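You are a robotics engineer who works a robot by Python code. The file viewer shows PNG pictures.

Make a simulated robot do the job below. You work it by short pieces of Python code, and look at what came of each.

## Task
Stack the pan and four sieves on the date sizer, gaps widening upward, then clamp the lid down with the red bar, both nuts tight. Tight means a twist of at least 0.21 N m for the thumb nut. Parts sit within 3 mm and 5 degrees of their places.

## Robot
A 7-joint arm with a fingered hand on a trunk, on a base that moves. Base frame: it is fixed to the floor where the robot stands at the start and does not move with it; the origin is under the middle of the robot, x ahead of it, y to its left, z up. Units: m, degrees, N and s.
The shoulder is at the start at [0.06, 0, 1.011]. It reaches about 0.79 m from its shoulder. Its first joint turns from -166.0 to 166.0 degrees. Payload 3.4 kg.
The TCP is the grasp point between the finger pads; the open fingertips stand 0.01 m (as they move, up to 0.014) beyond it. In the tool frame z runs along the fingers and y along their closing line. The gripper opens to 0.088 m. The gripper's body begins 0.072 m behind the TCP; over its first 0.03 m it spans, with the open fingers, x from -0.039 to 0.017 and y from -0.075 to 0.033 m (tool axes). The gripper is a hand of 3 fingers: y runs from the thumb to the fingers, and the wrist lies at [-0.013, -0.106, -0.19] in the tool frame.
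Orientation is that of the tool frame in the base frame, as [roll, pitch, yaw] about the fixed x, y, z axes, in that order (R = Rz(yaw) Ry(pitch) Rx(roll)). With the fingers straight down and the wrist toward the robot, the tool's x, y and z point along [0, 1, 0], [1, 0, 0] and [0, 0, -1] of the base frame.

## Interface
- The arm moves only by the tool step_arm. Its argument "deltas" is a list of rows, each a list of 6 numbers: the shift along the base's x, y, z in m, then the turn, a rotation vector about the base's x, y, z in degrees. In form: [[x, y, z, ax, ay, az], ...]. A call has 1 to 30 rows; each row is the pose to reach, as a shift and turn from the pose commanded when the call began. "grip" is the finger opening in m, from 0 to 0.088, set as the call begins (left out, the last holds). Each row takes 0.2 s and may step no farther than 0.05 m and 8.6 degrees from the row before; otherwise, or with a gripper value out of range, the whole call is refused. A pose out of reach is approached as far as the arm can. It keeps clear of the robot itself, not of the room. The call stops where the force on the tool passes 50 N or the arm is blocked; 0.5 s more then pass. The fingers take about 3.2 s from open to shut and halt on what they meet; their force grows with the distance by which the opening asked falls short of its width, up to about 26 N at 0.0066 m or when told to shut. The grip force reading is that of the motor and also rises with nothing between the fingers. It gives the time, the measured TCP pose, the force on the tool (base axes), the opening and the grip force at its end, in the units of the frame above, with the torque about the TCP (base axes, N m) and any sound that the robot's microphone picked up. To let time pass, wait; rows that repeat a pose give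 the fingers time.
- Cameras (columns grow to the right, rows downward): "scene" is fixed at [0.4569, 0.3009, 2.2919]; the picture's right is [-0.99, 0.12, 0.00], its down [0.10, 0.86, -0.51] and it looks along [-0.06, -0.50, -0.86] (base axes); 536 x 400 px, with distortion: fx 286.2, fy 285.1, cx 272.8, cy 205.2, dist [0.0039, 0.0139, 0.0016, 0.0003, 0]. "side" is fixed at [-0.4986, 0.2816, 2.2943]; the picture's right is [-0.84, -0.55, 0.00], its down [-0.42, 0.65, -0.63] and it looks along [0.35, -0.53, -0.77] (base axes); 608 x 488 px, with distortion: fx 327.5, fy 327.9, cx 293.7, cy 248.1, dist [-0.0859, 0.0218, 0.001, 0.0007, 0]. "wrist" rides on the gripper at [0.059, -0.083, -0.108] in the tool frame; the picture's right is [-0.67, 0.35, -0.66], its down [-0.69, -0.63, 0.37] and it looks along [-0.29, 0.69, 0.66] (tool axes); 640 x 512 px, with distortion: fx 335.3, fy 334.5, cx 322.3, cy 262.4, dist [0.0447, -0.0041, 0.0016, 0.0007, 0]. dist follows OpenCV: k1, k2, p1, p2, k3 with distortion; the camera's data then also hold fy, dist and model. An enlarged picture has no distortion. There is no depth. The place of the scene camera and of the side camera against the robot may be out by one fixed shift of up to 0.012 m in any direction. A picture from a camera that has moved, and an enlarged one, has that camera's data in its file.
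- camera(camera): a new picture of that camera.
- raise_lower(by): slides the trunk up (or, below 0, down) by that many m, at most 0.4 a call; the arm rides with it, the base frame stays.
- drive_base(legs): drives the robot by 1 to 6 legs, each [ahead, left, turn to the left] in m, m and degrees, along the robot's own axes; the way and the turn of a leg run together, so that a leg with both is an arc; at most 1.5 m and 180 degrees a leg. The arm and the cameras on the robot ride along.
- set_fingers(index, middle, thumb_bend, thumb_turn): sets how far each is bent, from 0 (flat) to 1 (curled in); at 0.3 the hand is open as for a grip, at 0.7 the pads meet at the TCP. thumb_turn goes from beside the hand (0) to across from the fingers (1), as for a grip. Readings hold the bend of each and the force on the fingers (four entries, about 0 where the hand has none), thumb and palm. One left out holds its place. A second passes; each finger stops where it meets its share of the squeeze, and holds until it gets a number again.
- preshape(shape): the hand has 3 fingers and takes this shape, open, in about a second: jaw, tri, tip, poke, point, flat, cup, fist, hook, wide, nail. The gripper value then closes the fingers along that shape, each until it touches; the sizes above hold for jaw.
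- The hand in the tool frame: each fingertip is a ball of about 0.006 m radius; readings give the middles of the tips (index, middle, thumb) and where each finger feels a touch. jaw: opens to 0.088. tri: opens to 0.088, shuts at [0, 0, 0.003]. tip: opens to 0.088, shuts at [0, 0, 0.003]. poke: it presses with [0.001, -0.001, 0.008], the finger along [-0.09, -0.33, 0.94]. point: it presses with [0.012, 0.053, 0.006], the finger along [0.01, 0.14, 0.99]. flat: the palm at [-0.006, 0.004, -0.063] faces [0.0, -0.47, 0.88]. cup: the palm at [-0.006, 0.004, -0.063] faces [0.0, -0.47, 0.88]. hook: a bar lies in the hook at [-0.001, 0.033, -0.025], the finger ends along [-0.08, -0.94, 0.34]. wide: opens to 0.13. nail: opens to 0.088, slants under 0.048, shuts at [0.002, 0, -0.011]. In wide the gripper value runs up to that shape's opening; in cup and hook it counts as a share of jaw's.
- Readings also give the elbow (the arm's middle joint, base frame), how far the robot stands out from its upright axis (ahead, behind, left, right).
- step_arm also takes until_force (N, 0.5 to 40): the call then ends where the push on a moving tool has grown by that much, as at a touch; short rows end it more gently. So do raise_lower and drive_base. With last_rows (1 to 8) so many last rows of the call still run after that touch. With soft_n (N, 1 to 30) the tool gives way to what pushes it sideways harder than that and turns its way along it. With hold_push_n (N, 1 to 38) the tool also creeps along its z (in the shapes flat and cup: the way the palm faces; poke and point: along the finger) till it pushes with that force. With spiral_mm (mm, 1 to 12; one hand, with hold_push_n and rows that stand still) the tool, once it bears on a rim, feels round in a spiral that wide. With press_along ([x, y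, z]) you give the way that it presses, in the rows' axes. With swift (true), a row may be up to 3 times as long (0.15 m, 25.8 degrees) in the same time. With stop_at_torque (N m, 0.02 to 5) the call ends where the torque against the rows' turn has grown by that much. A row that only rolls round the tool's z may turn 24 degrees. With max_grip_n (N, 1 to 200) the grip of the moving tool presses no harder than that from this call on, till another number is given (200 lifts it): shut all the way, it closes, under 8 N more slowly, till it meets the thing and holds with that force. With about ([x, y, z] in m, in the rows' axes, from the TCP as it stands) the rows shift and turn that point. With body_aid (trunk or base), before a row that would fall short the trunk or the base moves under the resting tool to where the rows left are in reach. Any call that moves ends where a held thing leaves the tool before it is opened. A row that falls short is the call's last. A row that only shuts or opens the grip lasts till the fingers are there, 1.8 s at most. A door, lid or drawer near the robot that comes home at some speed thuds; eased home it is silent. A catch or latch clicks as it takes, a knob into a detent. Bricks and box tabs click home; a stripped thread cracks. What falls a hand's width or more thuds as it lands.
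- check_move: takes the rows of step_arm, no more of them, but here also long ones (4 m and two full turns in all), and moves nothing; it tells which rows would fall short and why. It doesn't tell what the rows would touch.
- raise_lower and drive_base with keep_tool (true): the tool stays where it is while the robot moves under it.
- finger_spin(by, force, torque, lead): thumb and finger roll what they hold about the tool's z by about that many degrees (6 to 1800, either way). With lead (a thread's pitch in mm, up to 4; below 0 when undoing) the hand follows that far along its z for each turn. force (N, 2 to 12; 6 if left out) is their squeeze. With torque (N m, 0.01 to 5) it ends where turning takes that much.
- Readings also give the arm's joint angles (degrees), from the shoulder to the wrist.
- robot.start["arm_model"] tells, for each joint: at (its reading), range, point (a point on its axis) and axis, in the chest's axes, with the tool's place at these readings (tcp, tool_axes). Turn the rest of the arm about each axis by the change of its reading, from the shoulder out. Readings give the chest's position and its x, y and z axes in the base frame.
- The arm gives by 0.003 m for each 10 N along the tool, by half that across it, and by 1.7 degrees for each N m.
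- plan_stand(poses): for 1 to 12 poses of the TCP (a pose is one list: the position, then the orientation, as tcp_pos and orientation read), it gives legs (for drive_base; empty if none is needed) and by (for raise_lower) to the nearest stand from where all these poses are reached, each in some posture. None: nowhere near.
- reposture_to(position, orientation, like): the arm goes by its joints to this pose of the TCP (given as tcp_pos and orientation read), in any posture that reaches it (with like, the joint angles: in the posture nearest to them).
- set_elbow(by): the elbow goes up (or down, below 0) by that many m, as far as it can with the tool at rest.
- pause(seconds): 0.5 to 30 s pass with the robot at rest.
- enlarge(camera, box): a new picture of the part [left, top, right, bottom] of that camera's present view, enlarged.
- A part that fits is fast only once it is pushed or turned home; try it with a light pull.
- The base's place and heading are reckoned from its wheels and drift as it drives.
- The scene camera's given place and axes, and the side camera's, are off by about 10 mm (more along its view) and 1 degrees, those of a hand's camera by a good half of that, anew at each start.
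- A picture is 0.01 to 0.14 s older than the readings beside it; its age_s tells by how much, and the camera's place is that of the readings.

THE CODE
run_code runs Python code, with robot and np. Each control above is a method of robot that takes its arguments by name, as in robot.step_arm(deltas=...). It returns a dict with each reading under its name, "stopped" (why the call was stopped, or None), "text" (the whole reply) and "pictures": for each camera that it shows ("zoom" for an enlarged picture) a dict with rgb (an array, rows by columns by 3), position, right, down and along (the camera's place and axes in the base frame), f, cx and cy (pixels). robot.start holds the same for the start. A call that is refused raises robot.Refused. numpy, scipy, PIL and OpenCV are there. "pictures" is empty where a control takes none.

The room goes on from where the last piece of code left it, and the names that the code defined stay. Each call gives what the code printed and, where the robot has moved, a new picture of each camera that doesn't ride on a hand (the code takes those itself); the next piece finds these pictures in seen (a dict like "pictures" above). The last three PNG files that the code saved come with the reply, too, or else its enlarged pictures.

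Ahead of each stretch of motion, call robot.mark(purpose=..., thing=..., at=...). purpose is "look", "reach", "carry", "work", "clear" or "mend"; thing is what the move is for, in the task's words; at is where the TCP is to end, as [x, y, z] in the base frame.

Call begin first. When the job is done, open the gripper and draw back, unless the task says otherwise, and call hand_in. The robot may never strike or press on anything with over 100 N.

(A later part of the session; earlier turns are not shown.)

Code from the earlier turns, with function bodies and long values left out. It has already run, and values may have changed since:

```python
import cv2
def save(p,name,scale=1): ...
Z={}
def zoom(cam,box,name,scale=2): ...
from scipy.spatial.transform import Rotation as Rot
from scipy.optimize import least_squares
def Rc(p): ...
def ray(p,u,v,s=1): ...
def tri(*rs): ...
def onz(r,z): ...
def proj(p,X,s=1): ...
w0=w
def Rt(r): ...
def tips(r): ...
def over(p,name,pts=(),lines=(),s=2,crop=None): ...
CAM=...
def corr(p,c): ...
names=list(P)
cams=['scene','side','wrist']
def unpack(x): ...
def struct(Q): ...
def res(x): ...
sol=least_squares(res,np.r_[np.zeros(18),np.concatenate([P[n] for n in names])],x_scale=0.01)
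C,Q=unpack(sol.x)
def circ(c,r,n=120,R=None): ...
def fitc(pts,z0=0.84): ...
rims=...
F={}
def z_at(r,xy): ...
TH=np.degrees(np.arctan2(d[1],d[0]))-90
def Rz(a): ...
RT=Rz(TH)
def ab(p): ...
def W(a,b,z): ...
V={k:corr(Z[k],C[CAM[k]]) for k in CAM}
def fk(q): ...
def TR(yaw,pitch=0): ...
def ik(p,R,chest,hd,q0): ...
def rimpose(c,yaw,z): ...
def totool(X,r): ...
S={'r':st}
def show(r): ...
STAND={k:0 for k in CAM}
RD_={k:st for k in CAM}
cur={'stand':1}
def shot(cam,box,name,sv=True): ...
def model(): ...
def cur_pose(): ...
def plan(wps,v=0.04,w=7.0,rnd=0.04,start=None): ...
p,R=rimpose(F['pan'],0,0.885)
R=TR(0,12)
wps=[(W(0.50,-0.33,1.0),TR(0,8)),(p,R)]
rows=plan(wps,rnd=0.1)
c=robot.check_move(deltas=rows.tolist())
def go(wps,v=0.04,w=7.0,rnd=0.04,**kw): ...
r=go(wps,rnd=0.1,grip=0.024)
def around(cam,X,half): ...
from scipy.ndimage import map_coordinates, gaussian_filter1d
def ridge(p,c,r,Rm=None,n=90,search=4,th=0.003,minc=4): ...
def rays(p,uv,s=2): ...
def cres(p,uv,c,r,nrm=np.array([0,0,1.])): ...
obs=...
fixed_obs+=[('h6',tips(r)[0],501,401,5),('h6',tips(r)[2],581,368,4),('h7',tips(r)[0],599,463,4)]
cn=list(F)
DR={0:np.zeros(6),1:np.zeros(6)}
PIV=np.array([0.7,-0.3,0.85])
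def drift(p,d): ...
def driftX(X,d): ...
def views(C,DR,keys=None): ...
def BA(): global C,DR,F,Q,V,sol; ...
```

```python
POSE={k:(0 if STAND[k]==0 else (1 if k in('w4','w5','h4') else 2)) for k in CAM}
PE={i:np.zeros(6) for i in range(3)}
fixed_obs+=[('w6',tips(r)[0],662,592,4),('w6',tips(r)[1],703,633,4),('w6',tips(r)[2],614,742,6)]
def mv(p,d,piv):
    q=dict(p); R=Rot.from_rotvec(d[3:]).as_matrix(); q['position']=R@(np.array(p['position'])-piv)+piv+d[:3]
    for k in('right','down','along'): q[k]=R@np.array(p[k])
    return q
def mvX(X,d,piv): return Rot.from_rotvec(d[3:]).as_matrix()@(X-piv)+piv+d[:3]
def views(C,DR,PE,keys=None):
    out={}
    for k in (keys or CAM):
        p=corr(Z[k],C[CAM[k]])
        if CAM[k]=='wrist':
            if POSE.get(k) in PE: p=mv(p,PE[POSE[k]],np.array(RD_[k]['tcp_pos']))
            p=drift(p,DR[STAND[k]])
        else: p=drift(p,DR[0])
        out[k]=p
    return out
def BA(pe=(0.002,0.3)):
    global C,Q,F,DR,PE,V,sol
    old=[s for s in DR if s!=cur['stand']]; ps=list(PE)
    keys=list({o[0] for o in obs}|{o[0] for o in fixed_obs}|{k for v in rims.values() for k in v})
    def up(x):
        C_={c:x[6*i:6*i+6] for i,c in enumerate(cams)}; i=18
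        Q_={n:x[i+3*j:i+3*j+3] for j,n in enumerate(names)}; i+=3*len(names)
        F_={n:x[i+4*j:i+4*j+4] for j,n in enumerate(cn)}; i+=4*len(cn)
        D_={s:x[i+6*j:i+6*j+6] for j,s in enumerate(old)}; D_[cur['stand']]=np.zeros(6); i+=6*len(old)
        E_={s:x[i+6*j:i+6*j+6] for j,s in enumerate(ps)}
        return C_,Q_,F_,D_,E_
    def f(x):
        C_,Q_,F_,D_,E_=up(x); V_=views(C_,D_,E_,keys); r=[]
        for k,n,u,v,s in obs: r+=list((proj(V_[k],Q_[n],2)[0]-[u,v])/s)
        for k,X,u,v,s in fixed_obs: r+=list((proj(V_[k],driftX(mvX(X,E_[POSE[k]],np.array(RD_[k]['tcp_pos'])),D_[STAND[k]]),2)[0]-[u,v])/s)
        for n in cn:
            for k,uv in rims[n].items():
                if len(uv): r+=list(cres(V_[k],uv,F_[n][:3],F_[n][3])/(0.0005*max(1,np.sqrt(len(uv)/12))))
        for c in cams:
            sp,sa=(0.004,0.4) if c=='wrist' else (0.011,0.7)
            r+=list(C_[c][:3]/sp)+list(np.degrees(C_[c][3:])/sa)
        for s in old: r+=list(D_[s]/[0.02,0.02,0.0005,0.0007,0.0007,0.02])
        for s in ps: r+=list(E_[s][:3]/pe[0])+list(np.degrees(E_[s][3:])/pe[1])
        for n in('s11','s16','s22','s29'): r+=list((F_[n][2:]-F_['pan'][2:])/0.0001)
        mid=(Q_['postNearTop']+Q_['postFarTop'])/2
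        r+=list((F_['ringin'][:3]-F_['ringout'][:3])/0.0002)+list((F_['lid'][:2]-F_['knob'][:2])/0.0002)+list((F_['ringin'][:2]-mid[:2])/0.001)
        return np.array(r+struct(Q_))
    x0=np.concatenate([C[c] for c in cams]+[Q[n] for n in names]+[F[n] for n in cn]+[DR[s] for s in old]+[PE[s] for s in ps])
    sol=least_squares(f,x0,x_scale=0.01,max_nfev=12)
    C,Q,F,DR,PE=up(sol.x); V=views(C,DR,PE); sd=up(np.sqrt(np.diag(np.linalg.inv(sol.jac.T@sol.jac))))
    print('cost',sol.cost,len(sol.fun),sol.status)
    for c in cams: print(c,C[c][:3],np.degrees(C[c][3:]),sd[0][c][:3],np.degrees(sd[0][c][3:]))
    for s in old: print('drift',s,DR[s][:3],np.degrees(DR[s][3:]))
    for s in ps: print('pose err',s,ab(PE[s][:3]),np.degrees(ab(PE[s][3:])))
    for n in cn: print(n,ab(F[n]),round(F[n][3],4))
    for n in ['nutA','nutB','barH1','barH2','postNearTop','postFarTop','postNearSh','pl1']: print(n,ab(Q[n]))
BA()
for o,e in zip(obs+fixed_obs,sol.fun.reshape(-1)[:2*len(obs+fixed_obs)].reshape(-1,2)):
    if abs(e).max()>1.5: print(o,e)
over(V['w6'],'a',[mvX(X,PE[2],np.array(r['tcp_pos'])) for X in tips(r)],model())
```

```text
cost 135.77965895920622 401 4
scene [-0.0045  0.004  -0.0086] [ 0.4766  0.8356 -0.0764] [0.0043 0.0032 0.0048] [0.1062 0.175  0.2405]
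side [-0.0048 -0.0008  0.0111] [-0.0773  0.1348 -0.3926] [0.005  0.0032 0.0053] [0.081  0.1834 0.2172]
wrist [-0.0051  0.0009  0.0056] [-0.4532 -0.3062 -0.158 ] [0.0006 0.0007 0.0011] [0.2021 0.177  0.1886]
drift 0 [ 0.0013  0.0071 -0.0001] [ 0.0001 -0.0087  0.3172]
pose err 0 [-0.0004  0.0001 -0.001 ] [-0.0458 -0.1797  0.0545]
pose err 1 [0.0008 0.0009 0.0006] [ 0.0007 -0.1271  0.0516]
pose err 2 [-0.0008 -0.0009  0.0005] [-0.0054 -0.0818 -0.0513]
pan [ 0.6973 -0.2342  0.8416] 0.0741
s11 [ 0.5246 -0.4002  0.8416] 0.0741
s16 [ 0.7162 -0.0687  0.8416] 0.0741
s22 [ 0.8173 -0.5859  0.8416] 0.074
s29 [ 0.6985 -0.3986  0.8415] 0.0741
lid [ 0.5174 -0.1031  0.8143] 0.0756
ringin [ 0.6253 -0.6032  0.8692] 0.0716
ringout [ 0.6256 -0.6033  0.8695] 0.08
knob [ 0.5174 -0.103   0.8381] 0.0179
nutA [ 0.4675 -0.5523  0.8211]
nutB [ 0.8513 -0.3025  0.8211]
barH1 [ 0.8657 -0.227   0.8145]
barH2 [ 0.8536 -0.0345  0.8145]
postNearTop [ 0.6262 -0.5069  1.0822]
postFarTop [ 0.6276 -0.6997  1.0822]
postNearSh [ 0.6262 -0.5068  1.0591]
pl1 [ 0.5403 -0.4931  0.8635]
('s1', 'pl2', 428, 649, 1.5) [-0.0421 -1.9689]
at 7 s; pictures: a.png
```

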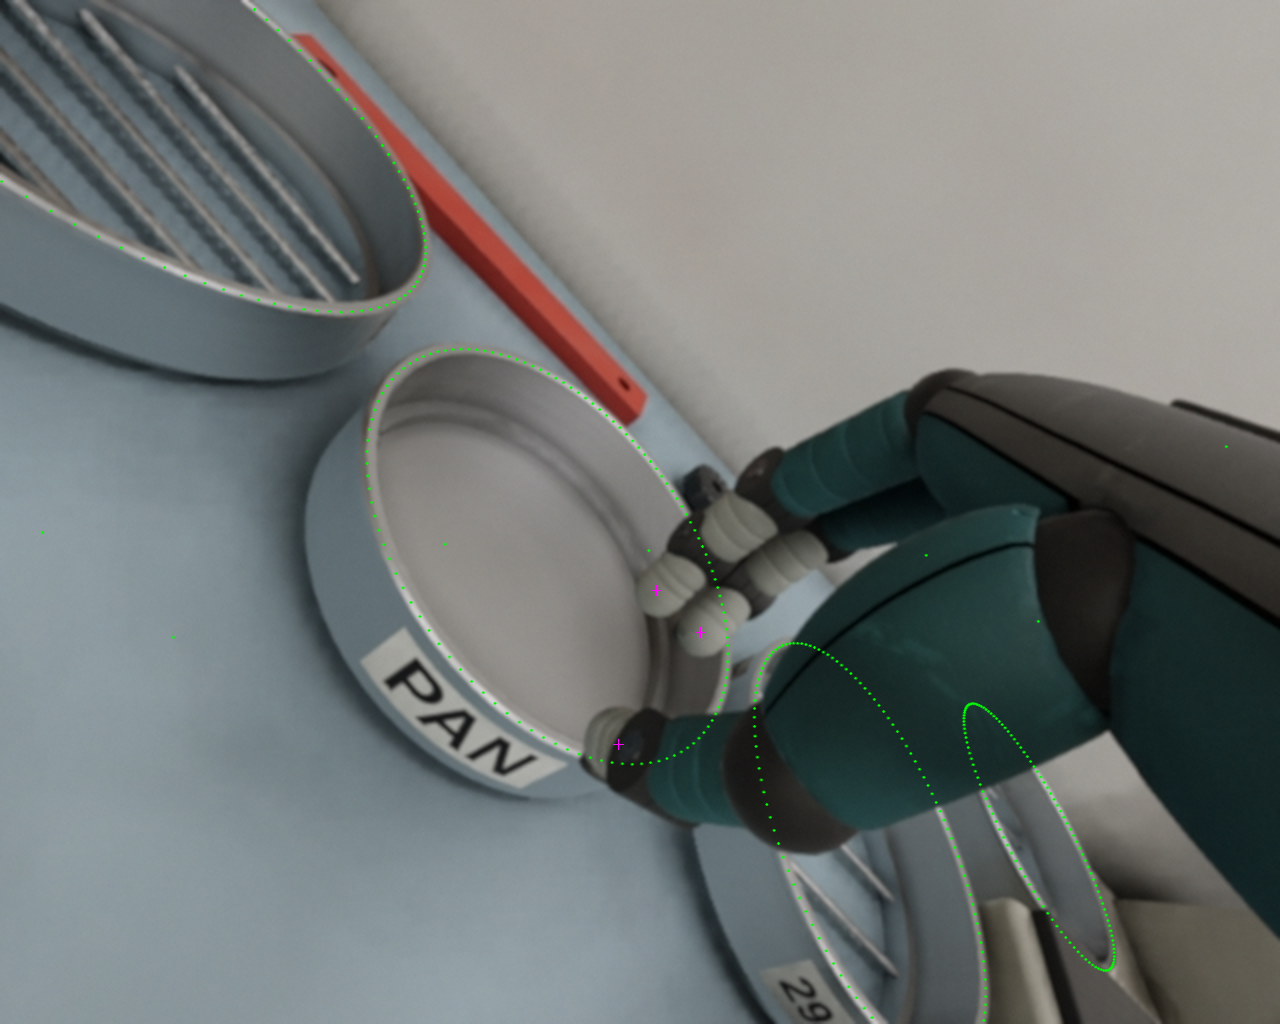

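```python
for n in('pan','s11','s16','s22','s29'):
    for k in list(rims[n]):
        uv=ridge(V[k],F[n][:3],F[n][3],search=2.5)
        if k=='w6': uv=uv[~((uv[:,0]>570)&(uv[:,1]>470)&(uv[:,1]<850))]
        e=cres(V[k],uv,F[n][:3],F[n][3]); uv=uv[abs(e)<0.0013]; rims[n][k]=uv[::2].tolist()
BA((0.001,0.2))
def onplane(r_,p0,n): o,d=r_; return o+d*((p0-o)@n)/(d@n)
pt,R=cur_pose(); vw=corr(Z['w6'],C['wrist'])
for n,u,v,x in[('PIP',757,468,0.0136),('DIP',686,536,0.012),('thIP',630,747,0.0075)]:
    print(n,totool(onplane(ray(vw,u,v,2),pt+x*R[:,0],R[:,0]),r))
shot('wrist',[140,160,440,400],'w7'); POSE['w7']=2; V=views(C,DR,PE)
c=F['pan'][:3]; rr=F['pan'][3]
over(V['w7'],'w7',[],[circ(c,rr+0.0015),circ(c,rr-0.0015),circ(c-[0,0,0.032],rr+0.0015),circ(c-[0,0,0.030],rr-0.0015)])
```

```text
cost 135.59215782893938 1248 4
scene [-0.0046  0.0004 -0.0133] [ 0.6339  0.8573 -0.171 ] [0.0035 0.0027 0.0033] [0.0968 0.1489 0.1947]
side [0.0007 0.0004 0.0062] [-0.0818  0.2769 -0.518 ] [0.004  0.0025 0.0037] [0.068  0.1512 0.1752]
wrist [-0.0049  0.0012  0.0061] [-0.5778 -0.3477 -0.1874] [0.0005 0.0006 0.001 ] [0.1488 0.1292 0.1392]
drift 0 [ 0.0001  0.0069 -0.0001] [ 0.0043 -0.0139  0.3949]
pose err 0 [-0.0001  0.     -0.0005] [ 0.0252 -0.1151  0.0129]
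pose err 1 [0.0003 0.0003 0.0004] [ 0.0257 -0.0856 -0.0317]
pose err 2 [-0.0003 -0.0004  0.0001] [-0.0819  0.0049  0.0328]
pan [ 0.6994 -0.2339  0.8406] 0.0741
s11 [ 0.5259 -0.4002  0.8406] 0.0741
s16 [ 0.7183 -0.0676  0.8407] 0.0742
s22 [ 0.8201 -0.5865  0.8406] 0.0741
s29 [ 0.7007 -0.3988  0.8406] 0.0741
lid [ 0.5183 -0.1021  0.8129] 0.0759
ringin [ 0.6266 -0.6039  0.8685] 0.0718
ringout [ 0.6268 -0.6039  0.8688] 0.0803
knob [ 0.5183 -0.102   0.8369] 0.018
nutA [ 0.4682 -0.5528  0.8203]
nutB [ 0.8539 -0.3022  0.8203]
barH1 [ 0.8684 -0.2263  0.8138]
barH2 [ 0.8562 -0.0331  0.8138]
postNearTop [ 0.6271 -0.5076  1.0821]
postFarTop [ 0.6284 -0.7011  1.0821]
postNearSh [ 0.6271 -0.5075  1.0589]
pl1 [ 0.5412 -0.4935  0.8628]
PIP [ 0.0136  0.0318 -0.029 ]
DIP [ 0.012   0.022  -0.0108]
thIP [ 0.0075 -0.0282 -0.0155]
at 7 s; pictures: w7.png
```

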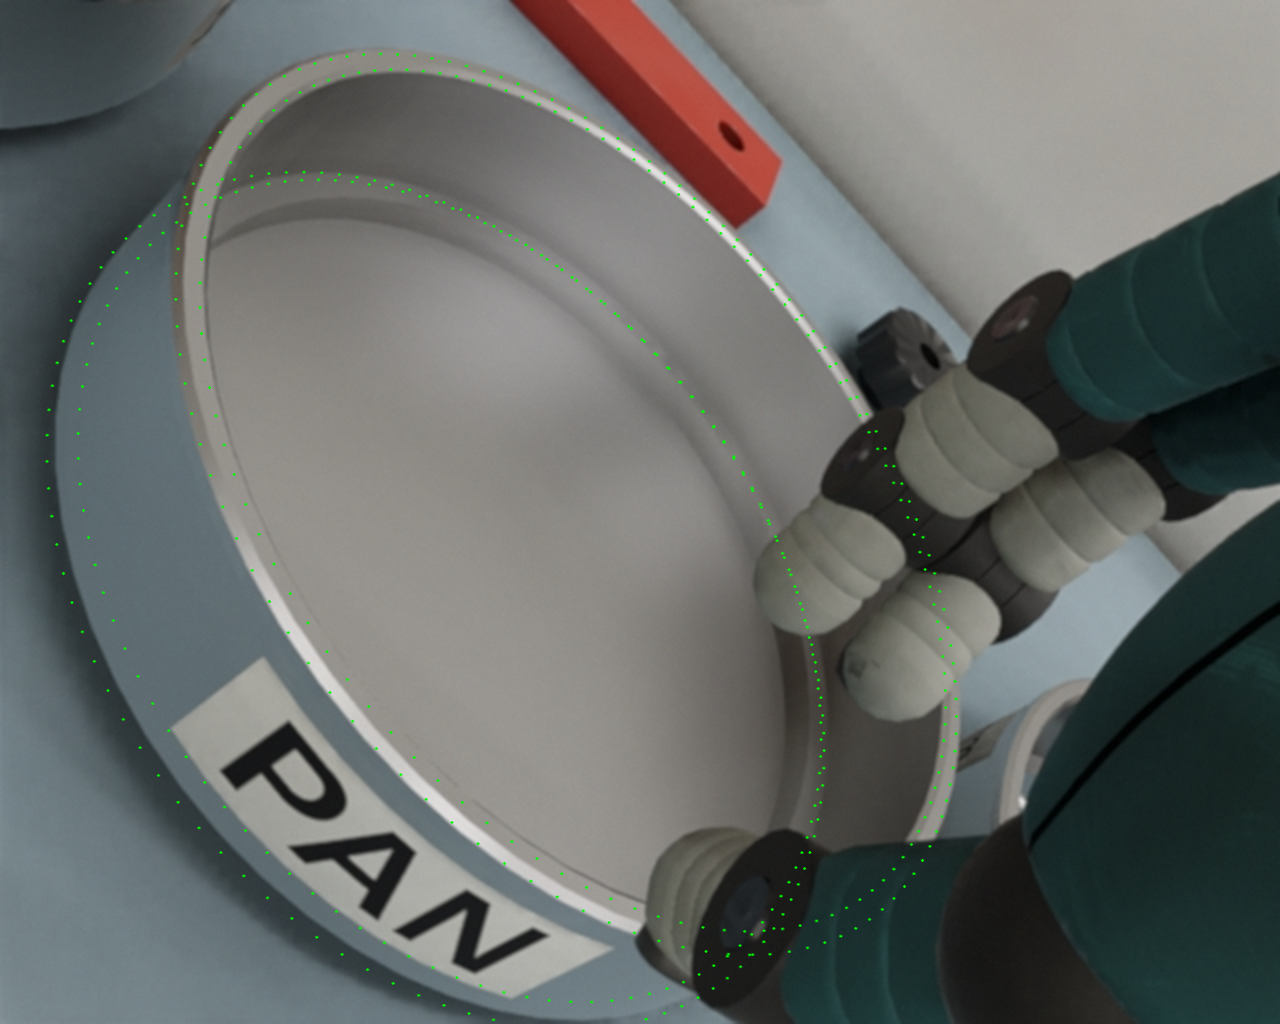

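```python
def L3(p): return [round(float(x),4) for x in p]
def grip_pose(c,yaw,pitch=12,depth=0.016):
    R=TR(yaw,pitch); m=np.array(c[:3])-0.0738*TR(yaw)[:,1]-[0,0,depth]
    return m-R@[-0.001,-0.0005,0.003],R
p,R=grip_pose(F['pan'],0)
robot.mark(purpose='reach',thing='pan',at=L3(p))
r=go([(p+[0,0,0.03],R),(p,R)],v=0.02,rnd=0.015)
r=show(robot.step_arm(deltas=[[0]*6],grip=0.0)); print(r['fingertips'],r['finger forces'])
def pic(cam,box,name,sv=True):
    shot(cam,box,name,sv); V.update(views(C,DR,PE,[name])); return V[name]
v=pic('wrist',None,'g1'); over(v,'g1',tips(r),[circ(F['pan'][:3],0.0741)])
```

```text
t 8.3 ab [ 0.6251 -0.2324  0.8282] ori [168.4, 0.1, 102.7] F [-0.1, -0.1, 0.2] T [-0.01, 0.03, -0.04] gap 0.0253 gf 0.1 stop None
   > joints allow a turn about the tool's z of: [110.0, -110.0]
t 10.5 ab [ 0.6248 -0.2324  0.8284] ori [168.4, 0.1, 102.6] F [0.4, 0.1, 0.0] T [0.02, 0.02, -0.03] gap 0.0 gf 25.5 stop None
   > mean force: [0.06, -0.25, 0.13]
   > touch: [[0.0058, 0.0017, 0.0028], [-0.0085, 0.0017, 0.0026], [-0.0003, -0.0037, 0.0027]]
   > joints allow a turn about the tool's z of: [110.0, -110.0]
[[0.0052, 0.0044, 0.0039], [-0.0087, 0.0049, 0.0021], [0.0002, -0.0057, 0.0005]] [17.1, 6.5, 0.0, 0.0, 24.1, 0.0]
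at 11 s; pictures: scene, side, g1.png
```

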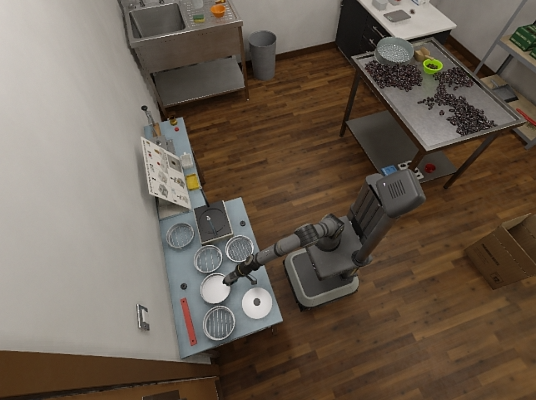

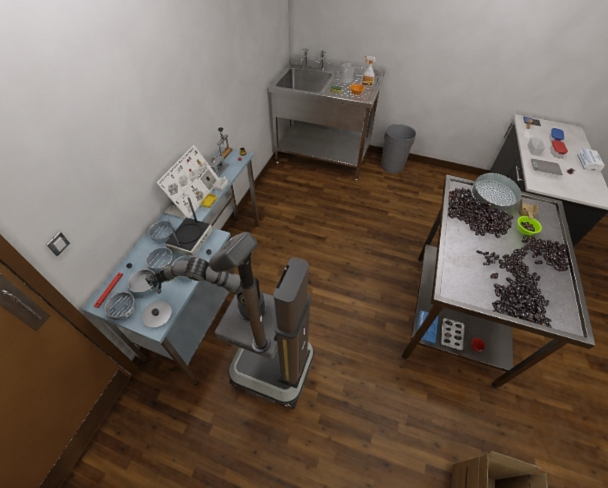

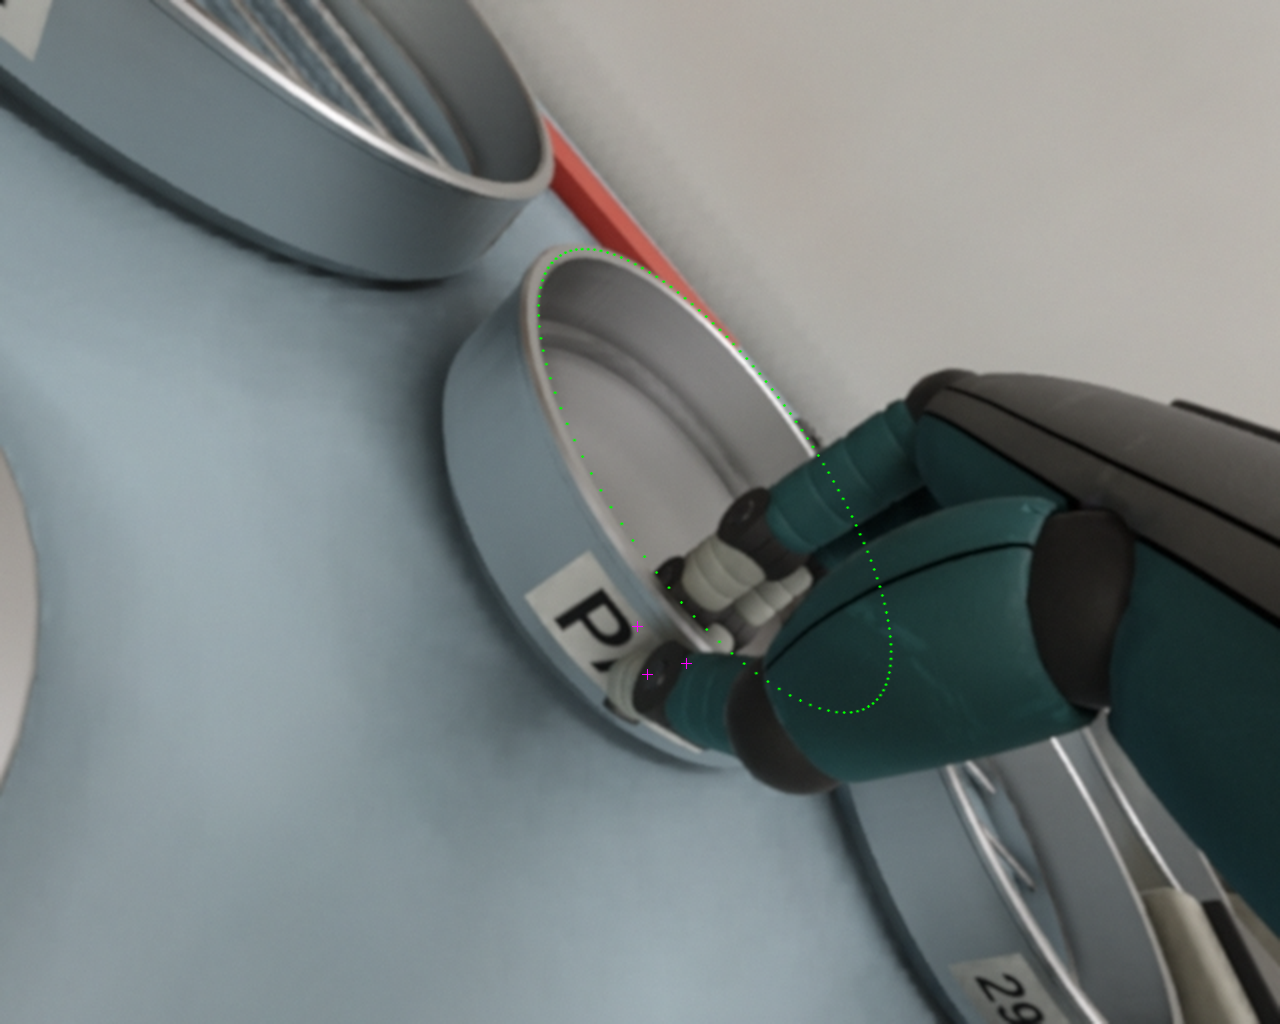

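```python
def tiltR(x): return Rot.from_rotvec([x[3],x[4],0]).as_matrix()
def handmask(k,uv):
    if CAM[k]!='wrist' or len(uv)==0: return uv
    o,d=rays(Z[k],uv); p=dict(Z[k]); p.update({n:w0[n] for n in('f','fy','cx','cy','dist')}); q=proj(p,o+d,2)
    poly=np.array([(590,700),(640,570),(720,480),(900,370),(1290,380),(1290,1000),(1100,740),(800,820)],np.float32)
    return uv[[cv2.pointPolygonTest(poly,(float(a),float(b)),False)<0 for a,b in q]]
def fitrim(keys,c0,t0=(0,0),steps=(9,6,3,2),rad=0.0741,free_tilt=True):
    x=np.r_[c0[:3],t0]
    for sr in steps:
        U={k:handmask(k,ridge(V[k],x[:3],rad,tiltR(x),search=sr)) for k in keys}
        def f(x): return np.concatenate([cres(V[k],U[k],x[:3],rad,tiltR(x)[:,2]) for k in keys if len(U[k])]+[x[3:]*(1e-4 if free_tilt else 100)])
        s=least_squares(f,x,x_scale=[.01,.01,.01,.1,.1],loss='soft_l1',f_scale=0.0005); s=least_squares(f,s.x,x_scale=[.01,.01,.01,.1,.1],loss='cauchy',f_scale=0.0004); x=s.x
    print(keys,'c',ab(x),'tilt(a,b axes)',np.degrees(ab(np.r_[x[3:],0]))[:2].round(2),'n',[len(U[k]) for k in keys],'med',round(np.median(abs(s.fun))*1000,2),'inl',round(np.mean(abs(s.fun)<0.0007),2))
    return x
def three(tag,c,half=45):
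    pic('wrist',None,tag+'w',False); pic('scene',around('scene',c,half),tag+'c',False); pic('side',around('side',c,half*1.12),tag+'s',False); return [tag+'w',tag+'c',tag+'s']
ks=three('g1',F['pan'][:3]); fitrim(ks[:1],F['pan']); fitrim(ks[1:],F['pan']); x=fitrim(ks,F['pan'])
p,R=cur_pose(); SZ=F['ringin'][:3].copy()
robot.mark(purpose='carry',thing='pan',at=L3(SZ-0.074*RT[:,0]+[0,0,0.019]))
r=go([(p+[0,0,0.055],R)],v=0.02); print(r['fingertips'],r['finger forces'])
ks=three('g2',x[:3]+[0,0,0.055]); x=fitrim(ks,x[:3]+[0,0,0.055]); fitrim(ks[:1],x,x[3:]); fitrim(ks[1:],x,x[3:])
for k in ks: over(V[k],k,[],[circ(x[:3],0.0741,R=tiltR(x))])
```

```text
['g1w'] c [ 0.6962 -0.2335  0.8399] tilt(a,b axes) [0.3  0.09] n [43] med 0.1 inl 1.0
['g1c', 'g1s'] c [ 0.6975 -0.2336  0.8407] tilt(a,b axes) [-0.64  0.35] n [83, 80] med 0.2 inl 0.89
['g1w', 'g1c', 'g1s'] c [ 0.6975 -0.2336  0.8405] tilt(a,b axes) [-0.69  0.31] n [40, 83, 80] med 0.2 inl 0.87
t 12.2 ab [ 0.6246 -0.2327  0.8844] ori [168.3, -0.1, 102.6] F [0.1, 0.7, -2.0] T [-0.06, 0.16, 0.03] gap 0.0 gf 26.1 stop None
   > touch: [[0.0037, 0.0008, 0.0016], [-0.0102, 0.0052, 0.002], [-0.001, -0.0027, 0.0028]]
   > joints allow a turn about the tool's z of: [100.0, -10.0]
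[[0.0053, 0.0027, 0.0033], [-0.0088, 0.0081, 0.0038], [-0.0018, -0.0064, 0.0008]] [17.7, 9.6, 0.0, 0.0, 26.8, 0.0]
['g2w', 'g2c', 'g2s'] c [ 0.6958 -0.2279  0.8917] tilt(a,b axes) [-13.38   5.62] n [11, 16, 26] med 0.38 inl 0.71
['g2w'] c [ 0.5434 -0.2454  0.9637] tilt(a,b axes) [-2.78 10.75] n [0] med 0.01 inl 1.0
['g2c', 'g2s'] c [ 0.692  -0.226   0.8966] tilt(a,b axes) [-15.98   6.98] n [15, 26] med 0.32 inl 0.67
at 12 s; pictures: scene, side, g2w.png, g2c.png, g2s.png
```

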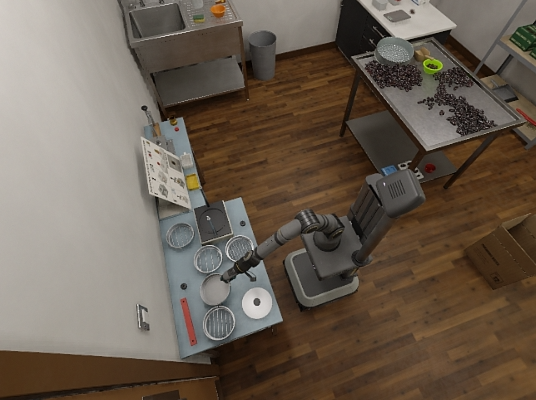

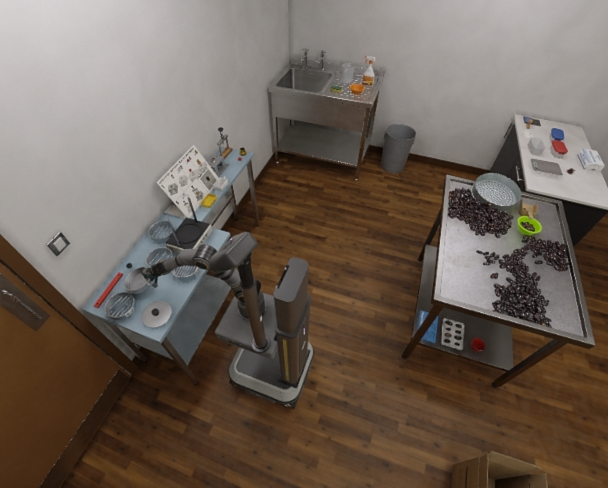

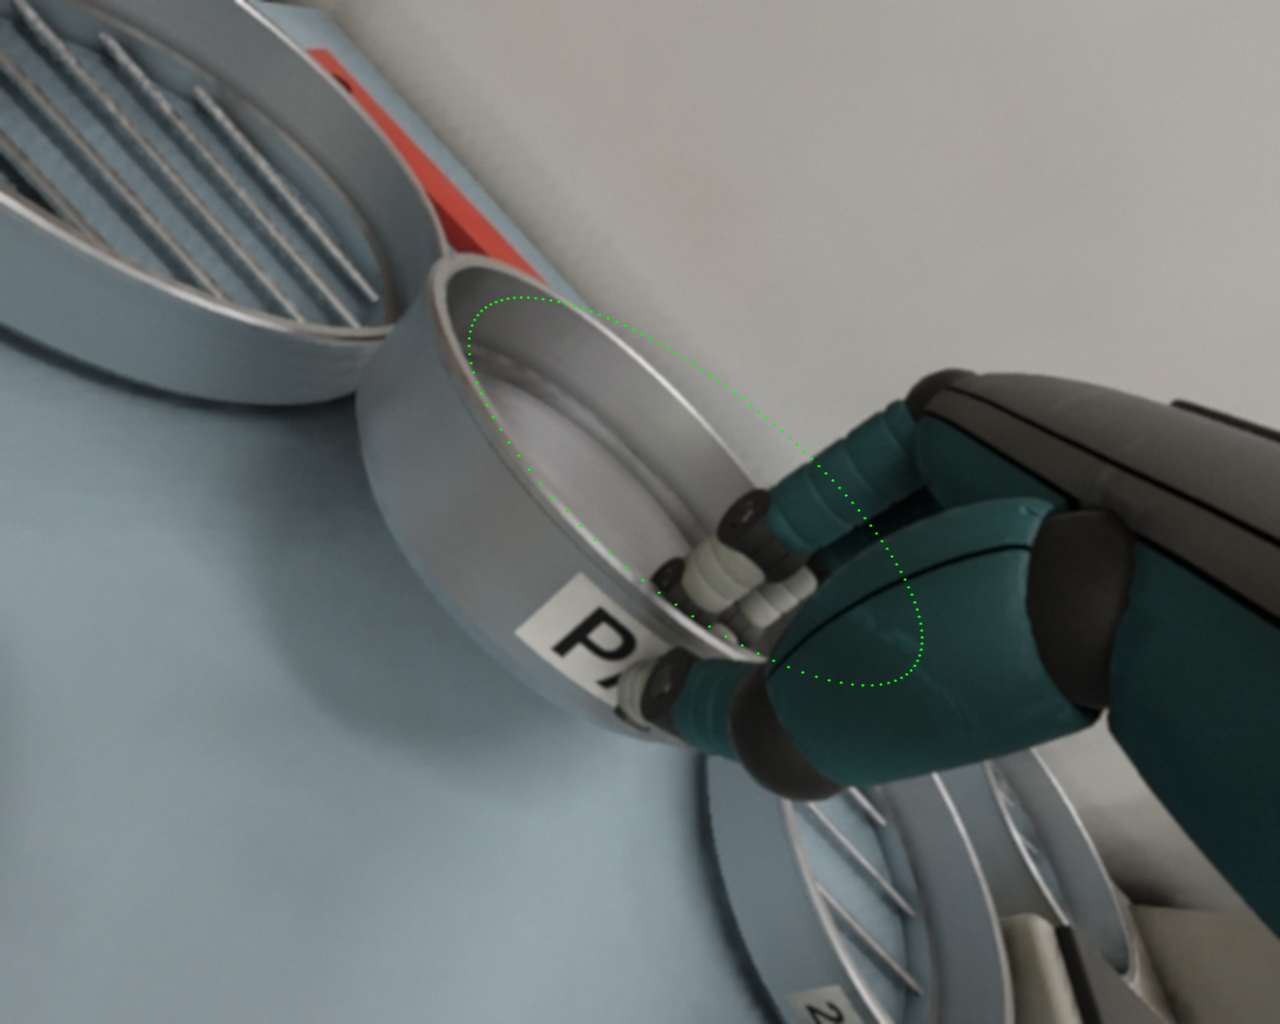

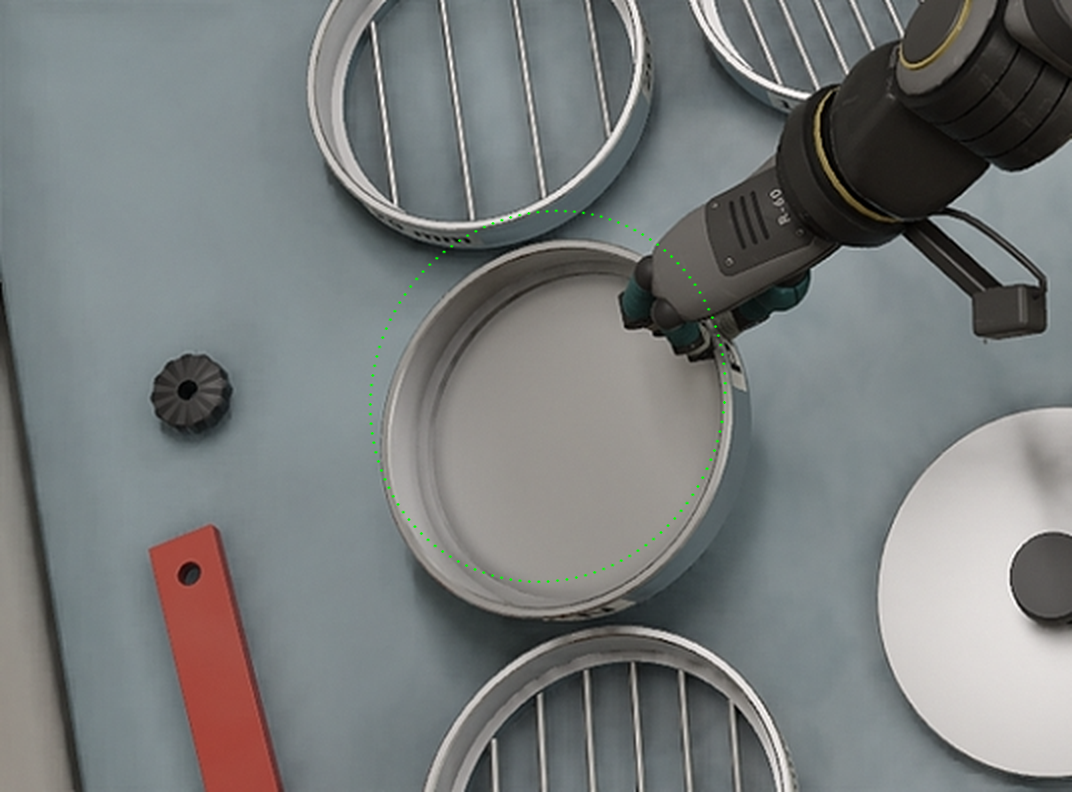

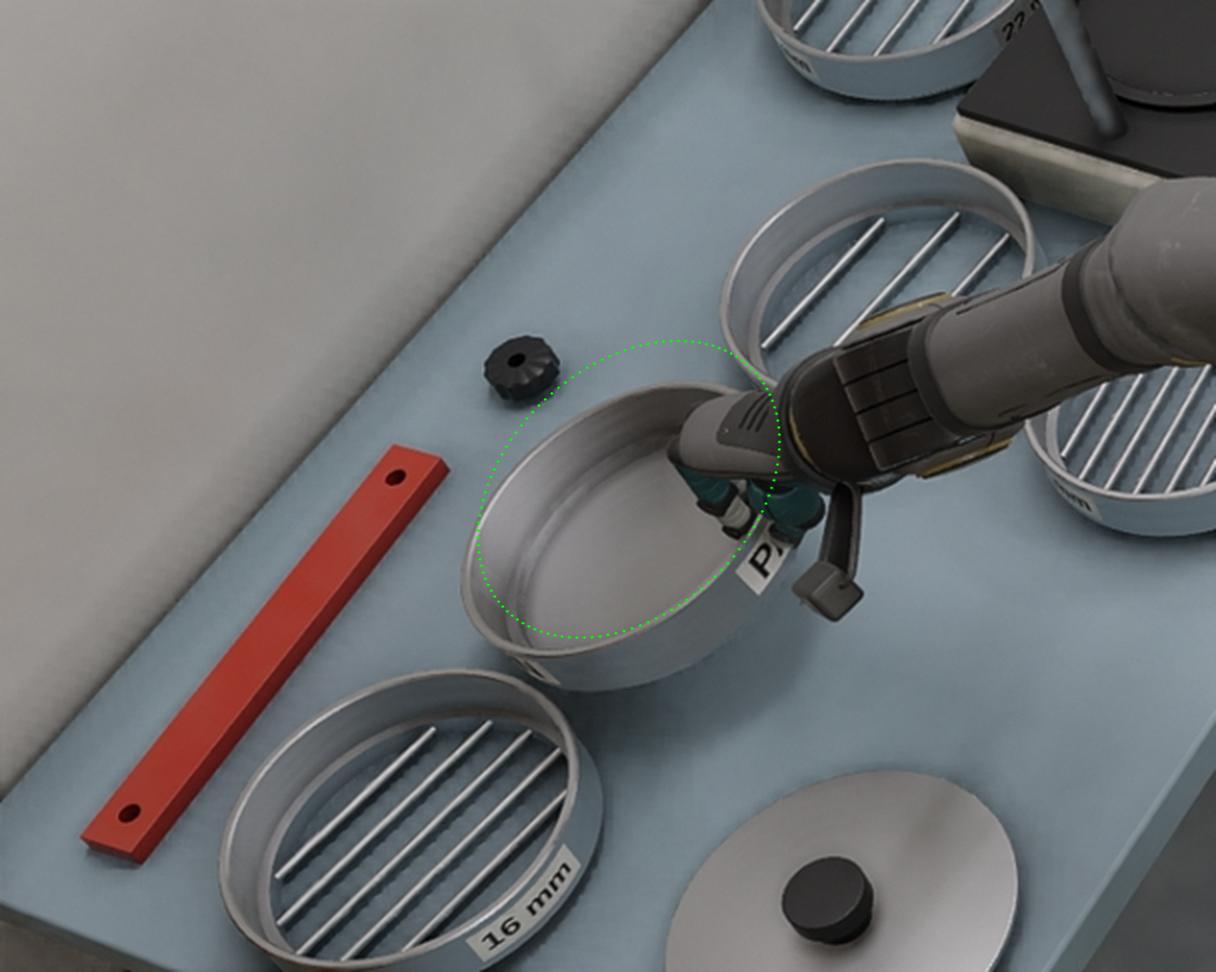

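```python
def fitman(pts,c0):
    f=lambda x:np.concatenate([cres(V[k],uv,x[:3],0.0741,tiltR(x)[:,2]) for k,uv in pts.items()])
    return least_squares(f,np.r_[c0[:3],0,0],x_scale=[.01,.01,.01,.1,.1]).x
x=fitman({'g2w':[(437,290),(465,260),(680,395),(520,480),(700,635)],'g2c':[(385,450),(575,243),(730,400),(540,613)],'g2s':[(466,570),(690,385),(550,654),(700,590)]},x)
x=fitrim(ks,x,x[3:],steps=(4,3,2)); fitrim(ks[:1],x,x[3:],steps=(3,2)); fitrim(ks[1:],x,x[3:],steps=(3,2))
fitrim(ks,F['s16'],steps=(3,2));
Lb=circ(x[:3]-0.038*tiltR(x)[:,2],0.070,R=tiltR(x)); print('lowest',ab(Lb[np.argmin(Lb[:,2])]))
for k in ks[:1]: over(V[k],k,[],[circ(x[:3],0.0741,R=tiltR(x))])
pic('wrist',[270,240,430,380],'g3');pic('scene',around('scene',np.array(r['tcp_pos']),25),'g3c');
```

```text
['g2w', 'g2c', 'g2s'] c [ 0.6969 -0.2174  0.8817] tilt(a,b axes) [-4.29 10.8 ] n [41, 79, 74] med 0.23 inl 0.78
['g2w'] c [ 0.692  -0.2181  0.8837] tilt(a,b axes) [-3.78 10.97] n [46] med 0.14 inl 1.0
['g2c', 'g2s'] c [ 0.6963 -0.2171  0.8829] tilt(a,b axes) [-4.12 10.96] n [79, 75] med 0.32 inl 0.72
['g2w', 'g2c', 'g2s'] c [ 0.7181 -0.0675  0.8412] tilt(a,b axes) [-0.67  0.5 ] n [18, 38, 79] med 0.15 inl 0.94
lowest [ 0.7541 -0.1963  0.8303]
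at 12 s; pictures: g2w.png, g3.png, g3c.png
```

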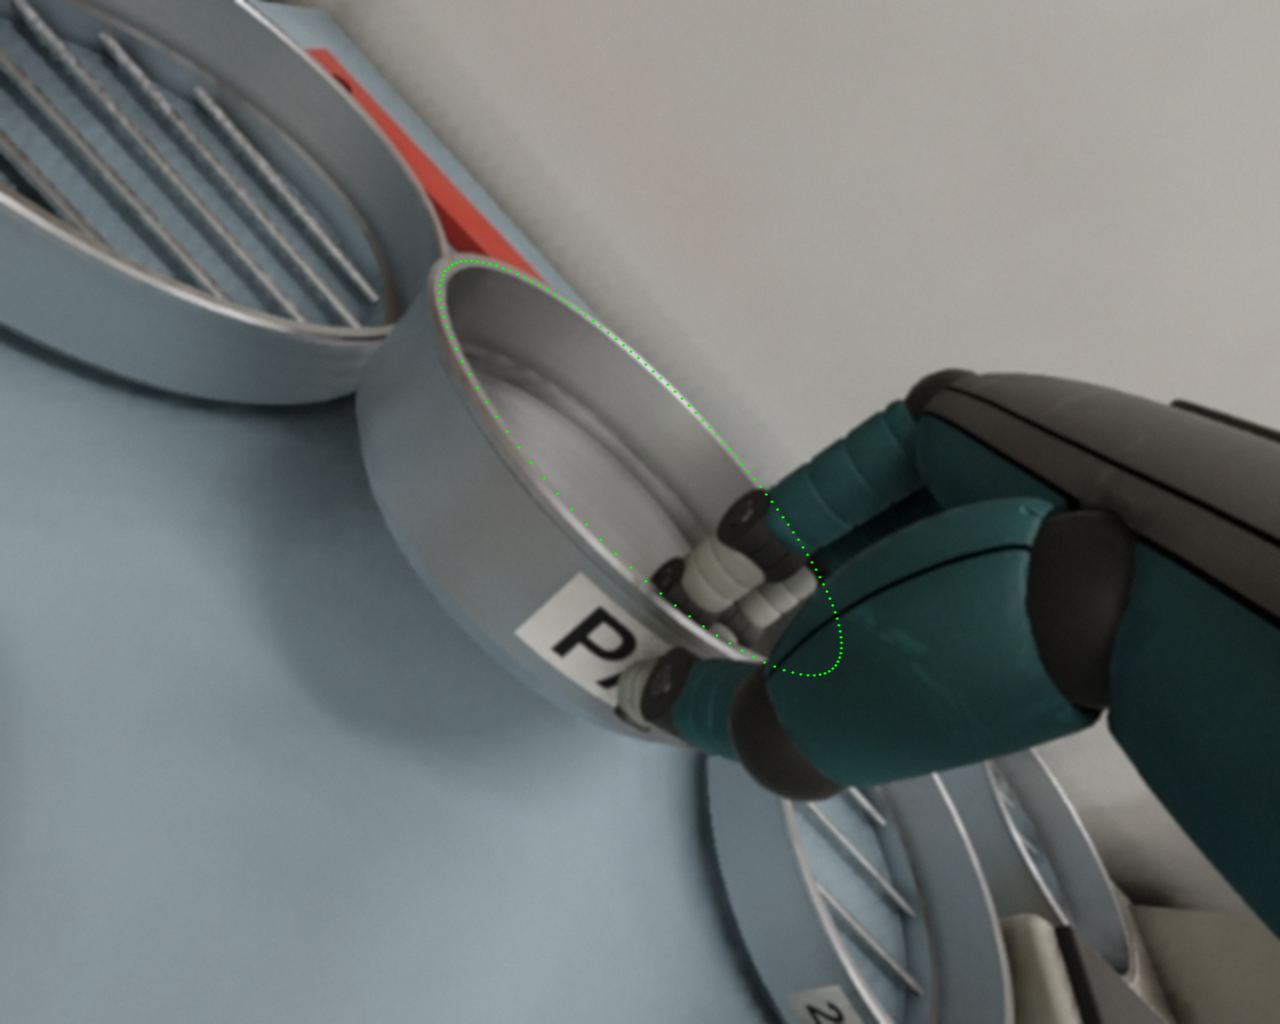

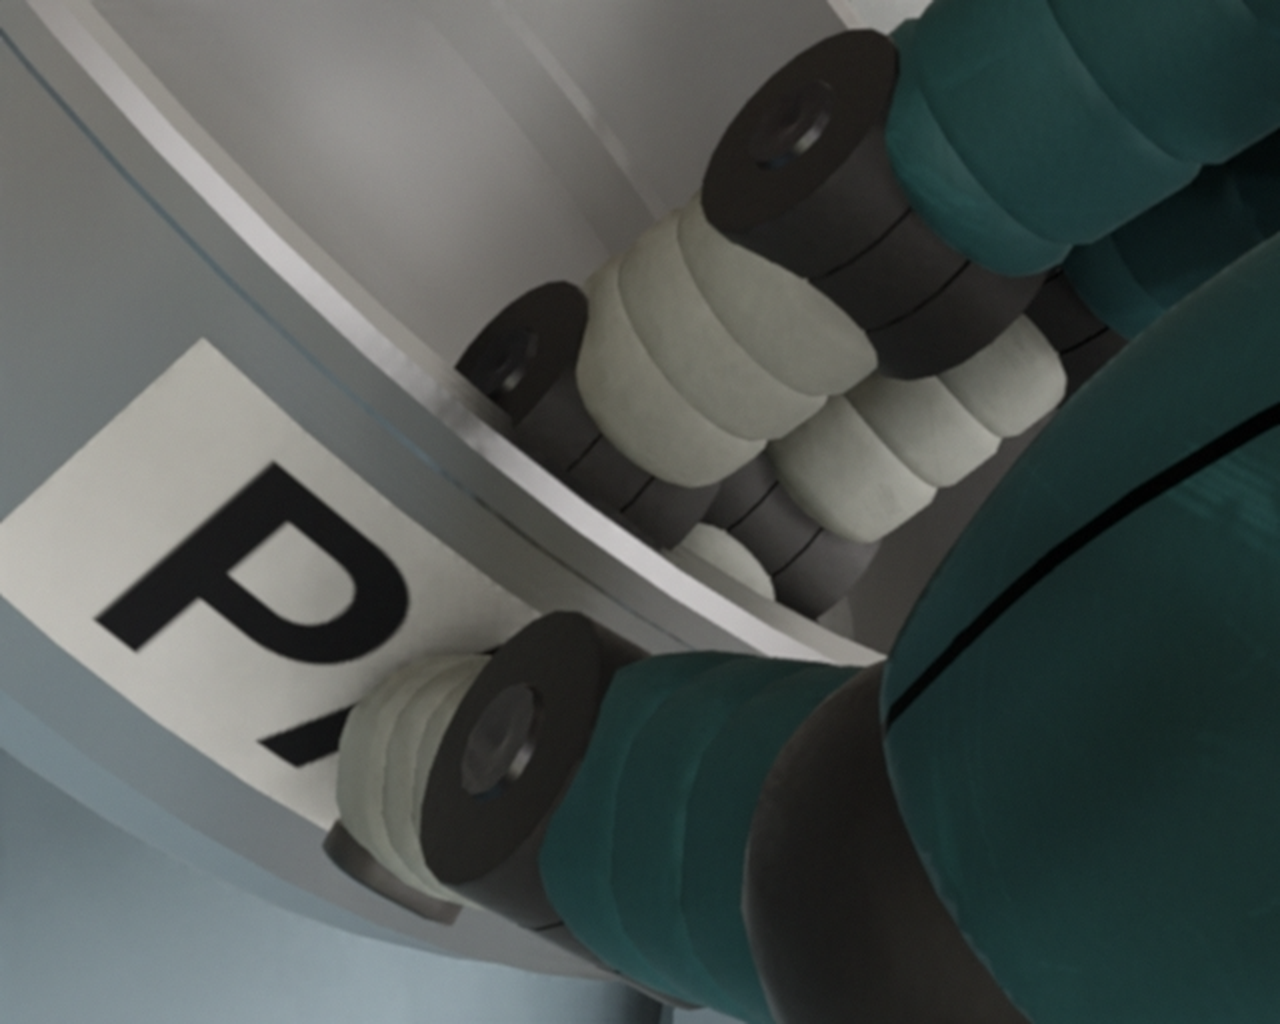

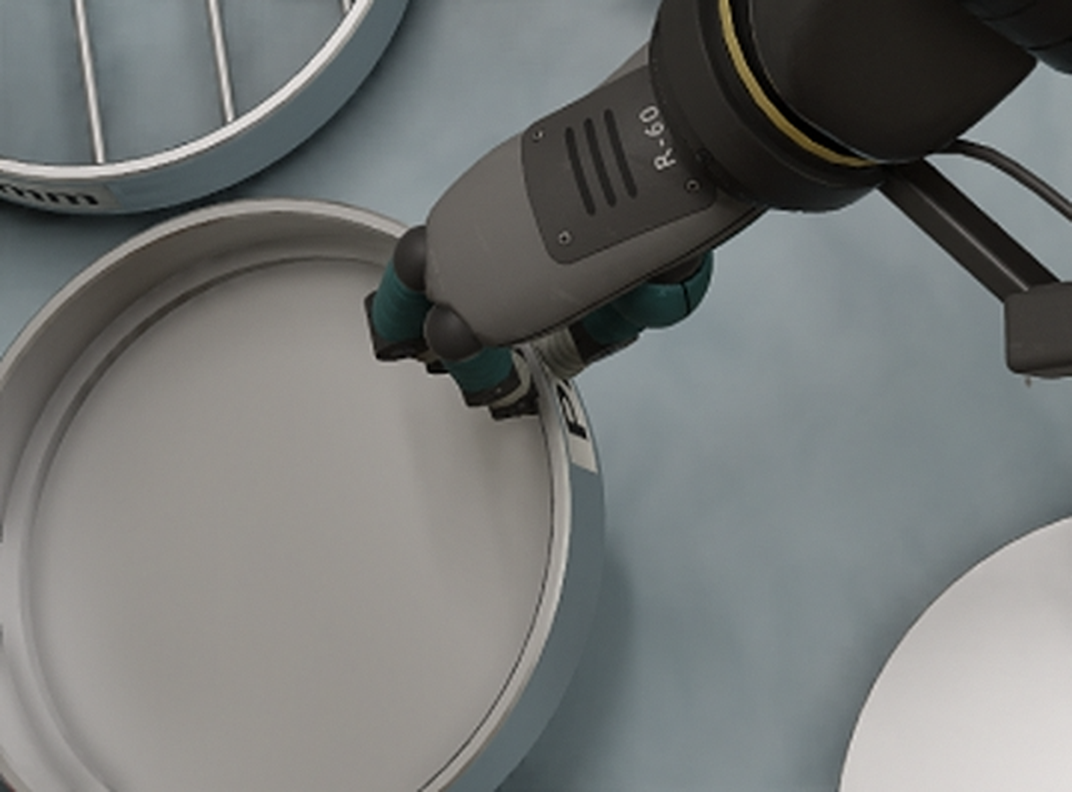

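```python
BIAS=RT@np.radians([-0.65,0.4,0])
def hold(x):
    "remember the held part's pose in the tool frame; its x axis points from the grip to its centre"
    p,R=cur_pose(); n=Rot.from_rotvec(np.r_[x[3:],0]-BIAS).as_matrix()[:,2]; e=x[:3]-p; e-=n*(e@n); e/=np.linalg.norm(e)
    S['H']=(R.T@(x[:3]-p),R.T@np.c_[e,np.cross(n,e),n]); print('held at',S['H'][0],'yaw',np.degrees(np.arctan2(*ab(e)[1::-1])))
def objpose(c,yaw=0,droop=0):
    hp,hR=S['H']; R=Rz(TH+yaw)@Rot.from_euler('y',droop,degrees=True).as_matrix()@hR.T; return np.array(c)-R@hp,R
def clearance(rows,rad=0.076):
    p0,R0=cur_pose(); rows=np.vstack([np.zeros(6),rows]); out=[]
    for t in np.linspace(0,len(rows)-1,150):
        d=np.array([np.interp(t,np.arange(len(rows)),rows[:,j]) for j in range(6)])
        c=p0+d[:3]+Rot.from_rotvec(np.radians(d[3:])).as_matrix()@R0@S['H'][0]
        out.append([np.linalg.norm((c-Q[k])[:2])-rad-0.0075 if c[2]-0.045<Q[k][2] else 1 for k in('postNearTop','postFarTop')])
    return np.min(out,0)
ks=three('g2',x[:3]); x=fitrim(ks[1:],x,x[3:],steps=(4,3,2)); hold(x)
sa,sb,_=ab(SZ)
wps=[objpose(W(0.69,-0.222,0.935),10,2),objpose(W(0.52,-0.45,0.94),12),objpose(W(0.515,sb,0.94),2),objpose(W(sa,sb,0.925),0)]
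rows=plan(wps,v=0.028,w=5,rnd=[0.03,0.06,0.06]); print(len(rows),clearance(rows)); print(robot.check_move(deltas=rows.tolist())['text'])
```

```text
['g2c', 'g2s'] c [ 0.6962 -0.2172  0.8827] tilt(a,b axes) [-4.05 10.86] n [80, 75] med 0.37 inl 0.74
held at [0.0154 0.0697 0.0162] yaw 12.00578955974572
22 [0.0129 0.0137]
every row is in reach
fingertips at the last pose, as now bent (base frame): [[0.677, -0.463, 0.91], [0.682, -0.477, 0.91], [0.668, -0.47, 0.908]]
at 12 s; pictures: scene, side, 052_zoom.png, 053_zoom.png
```

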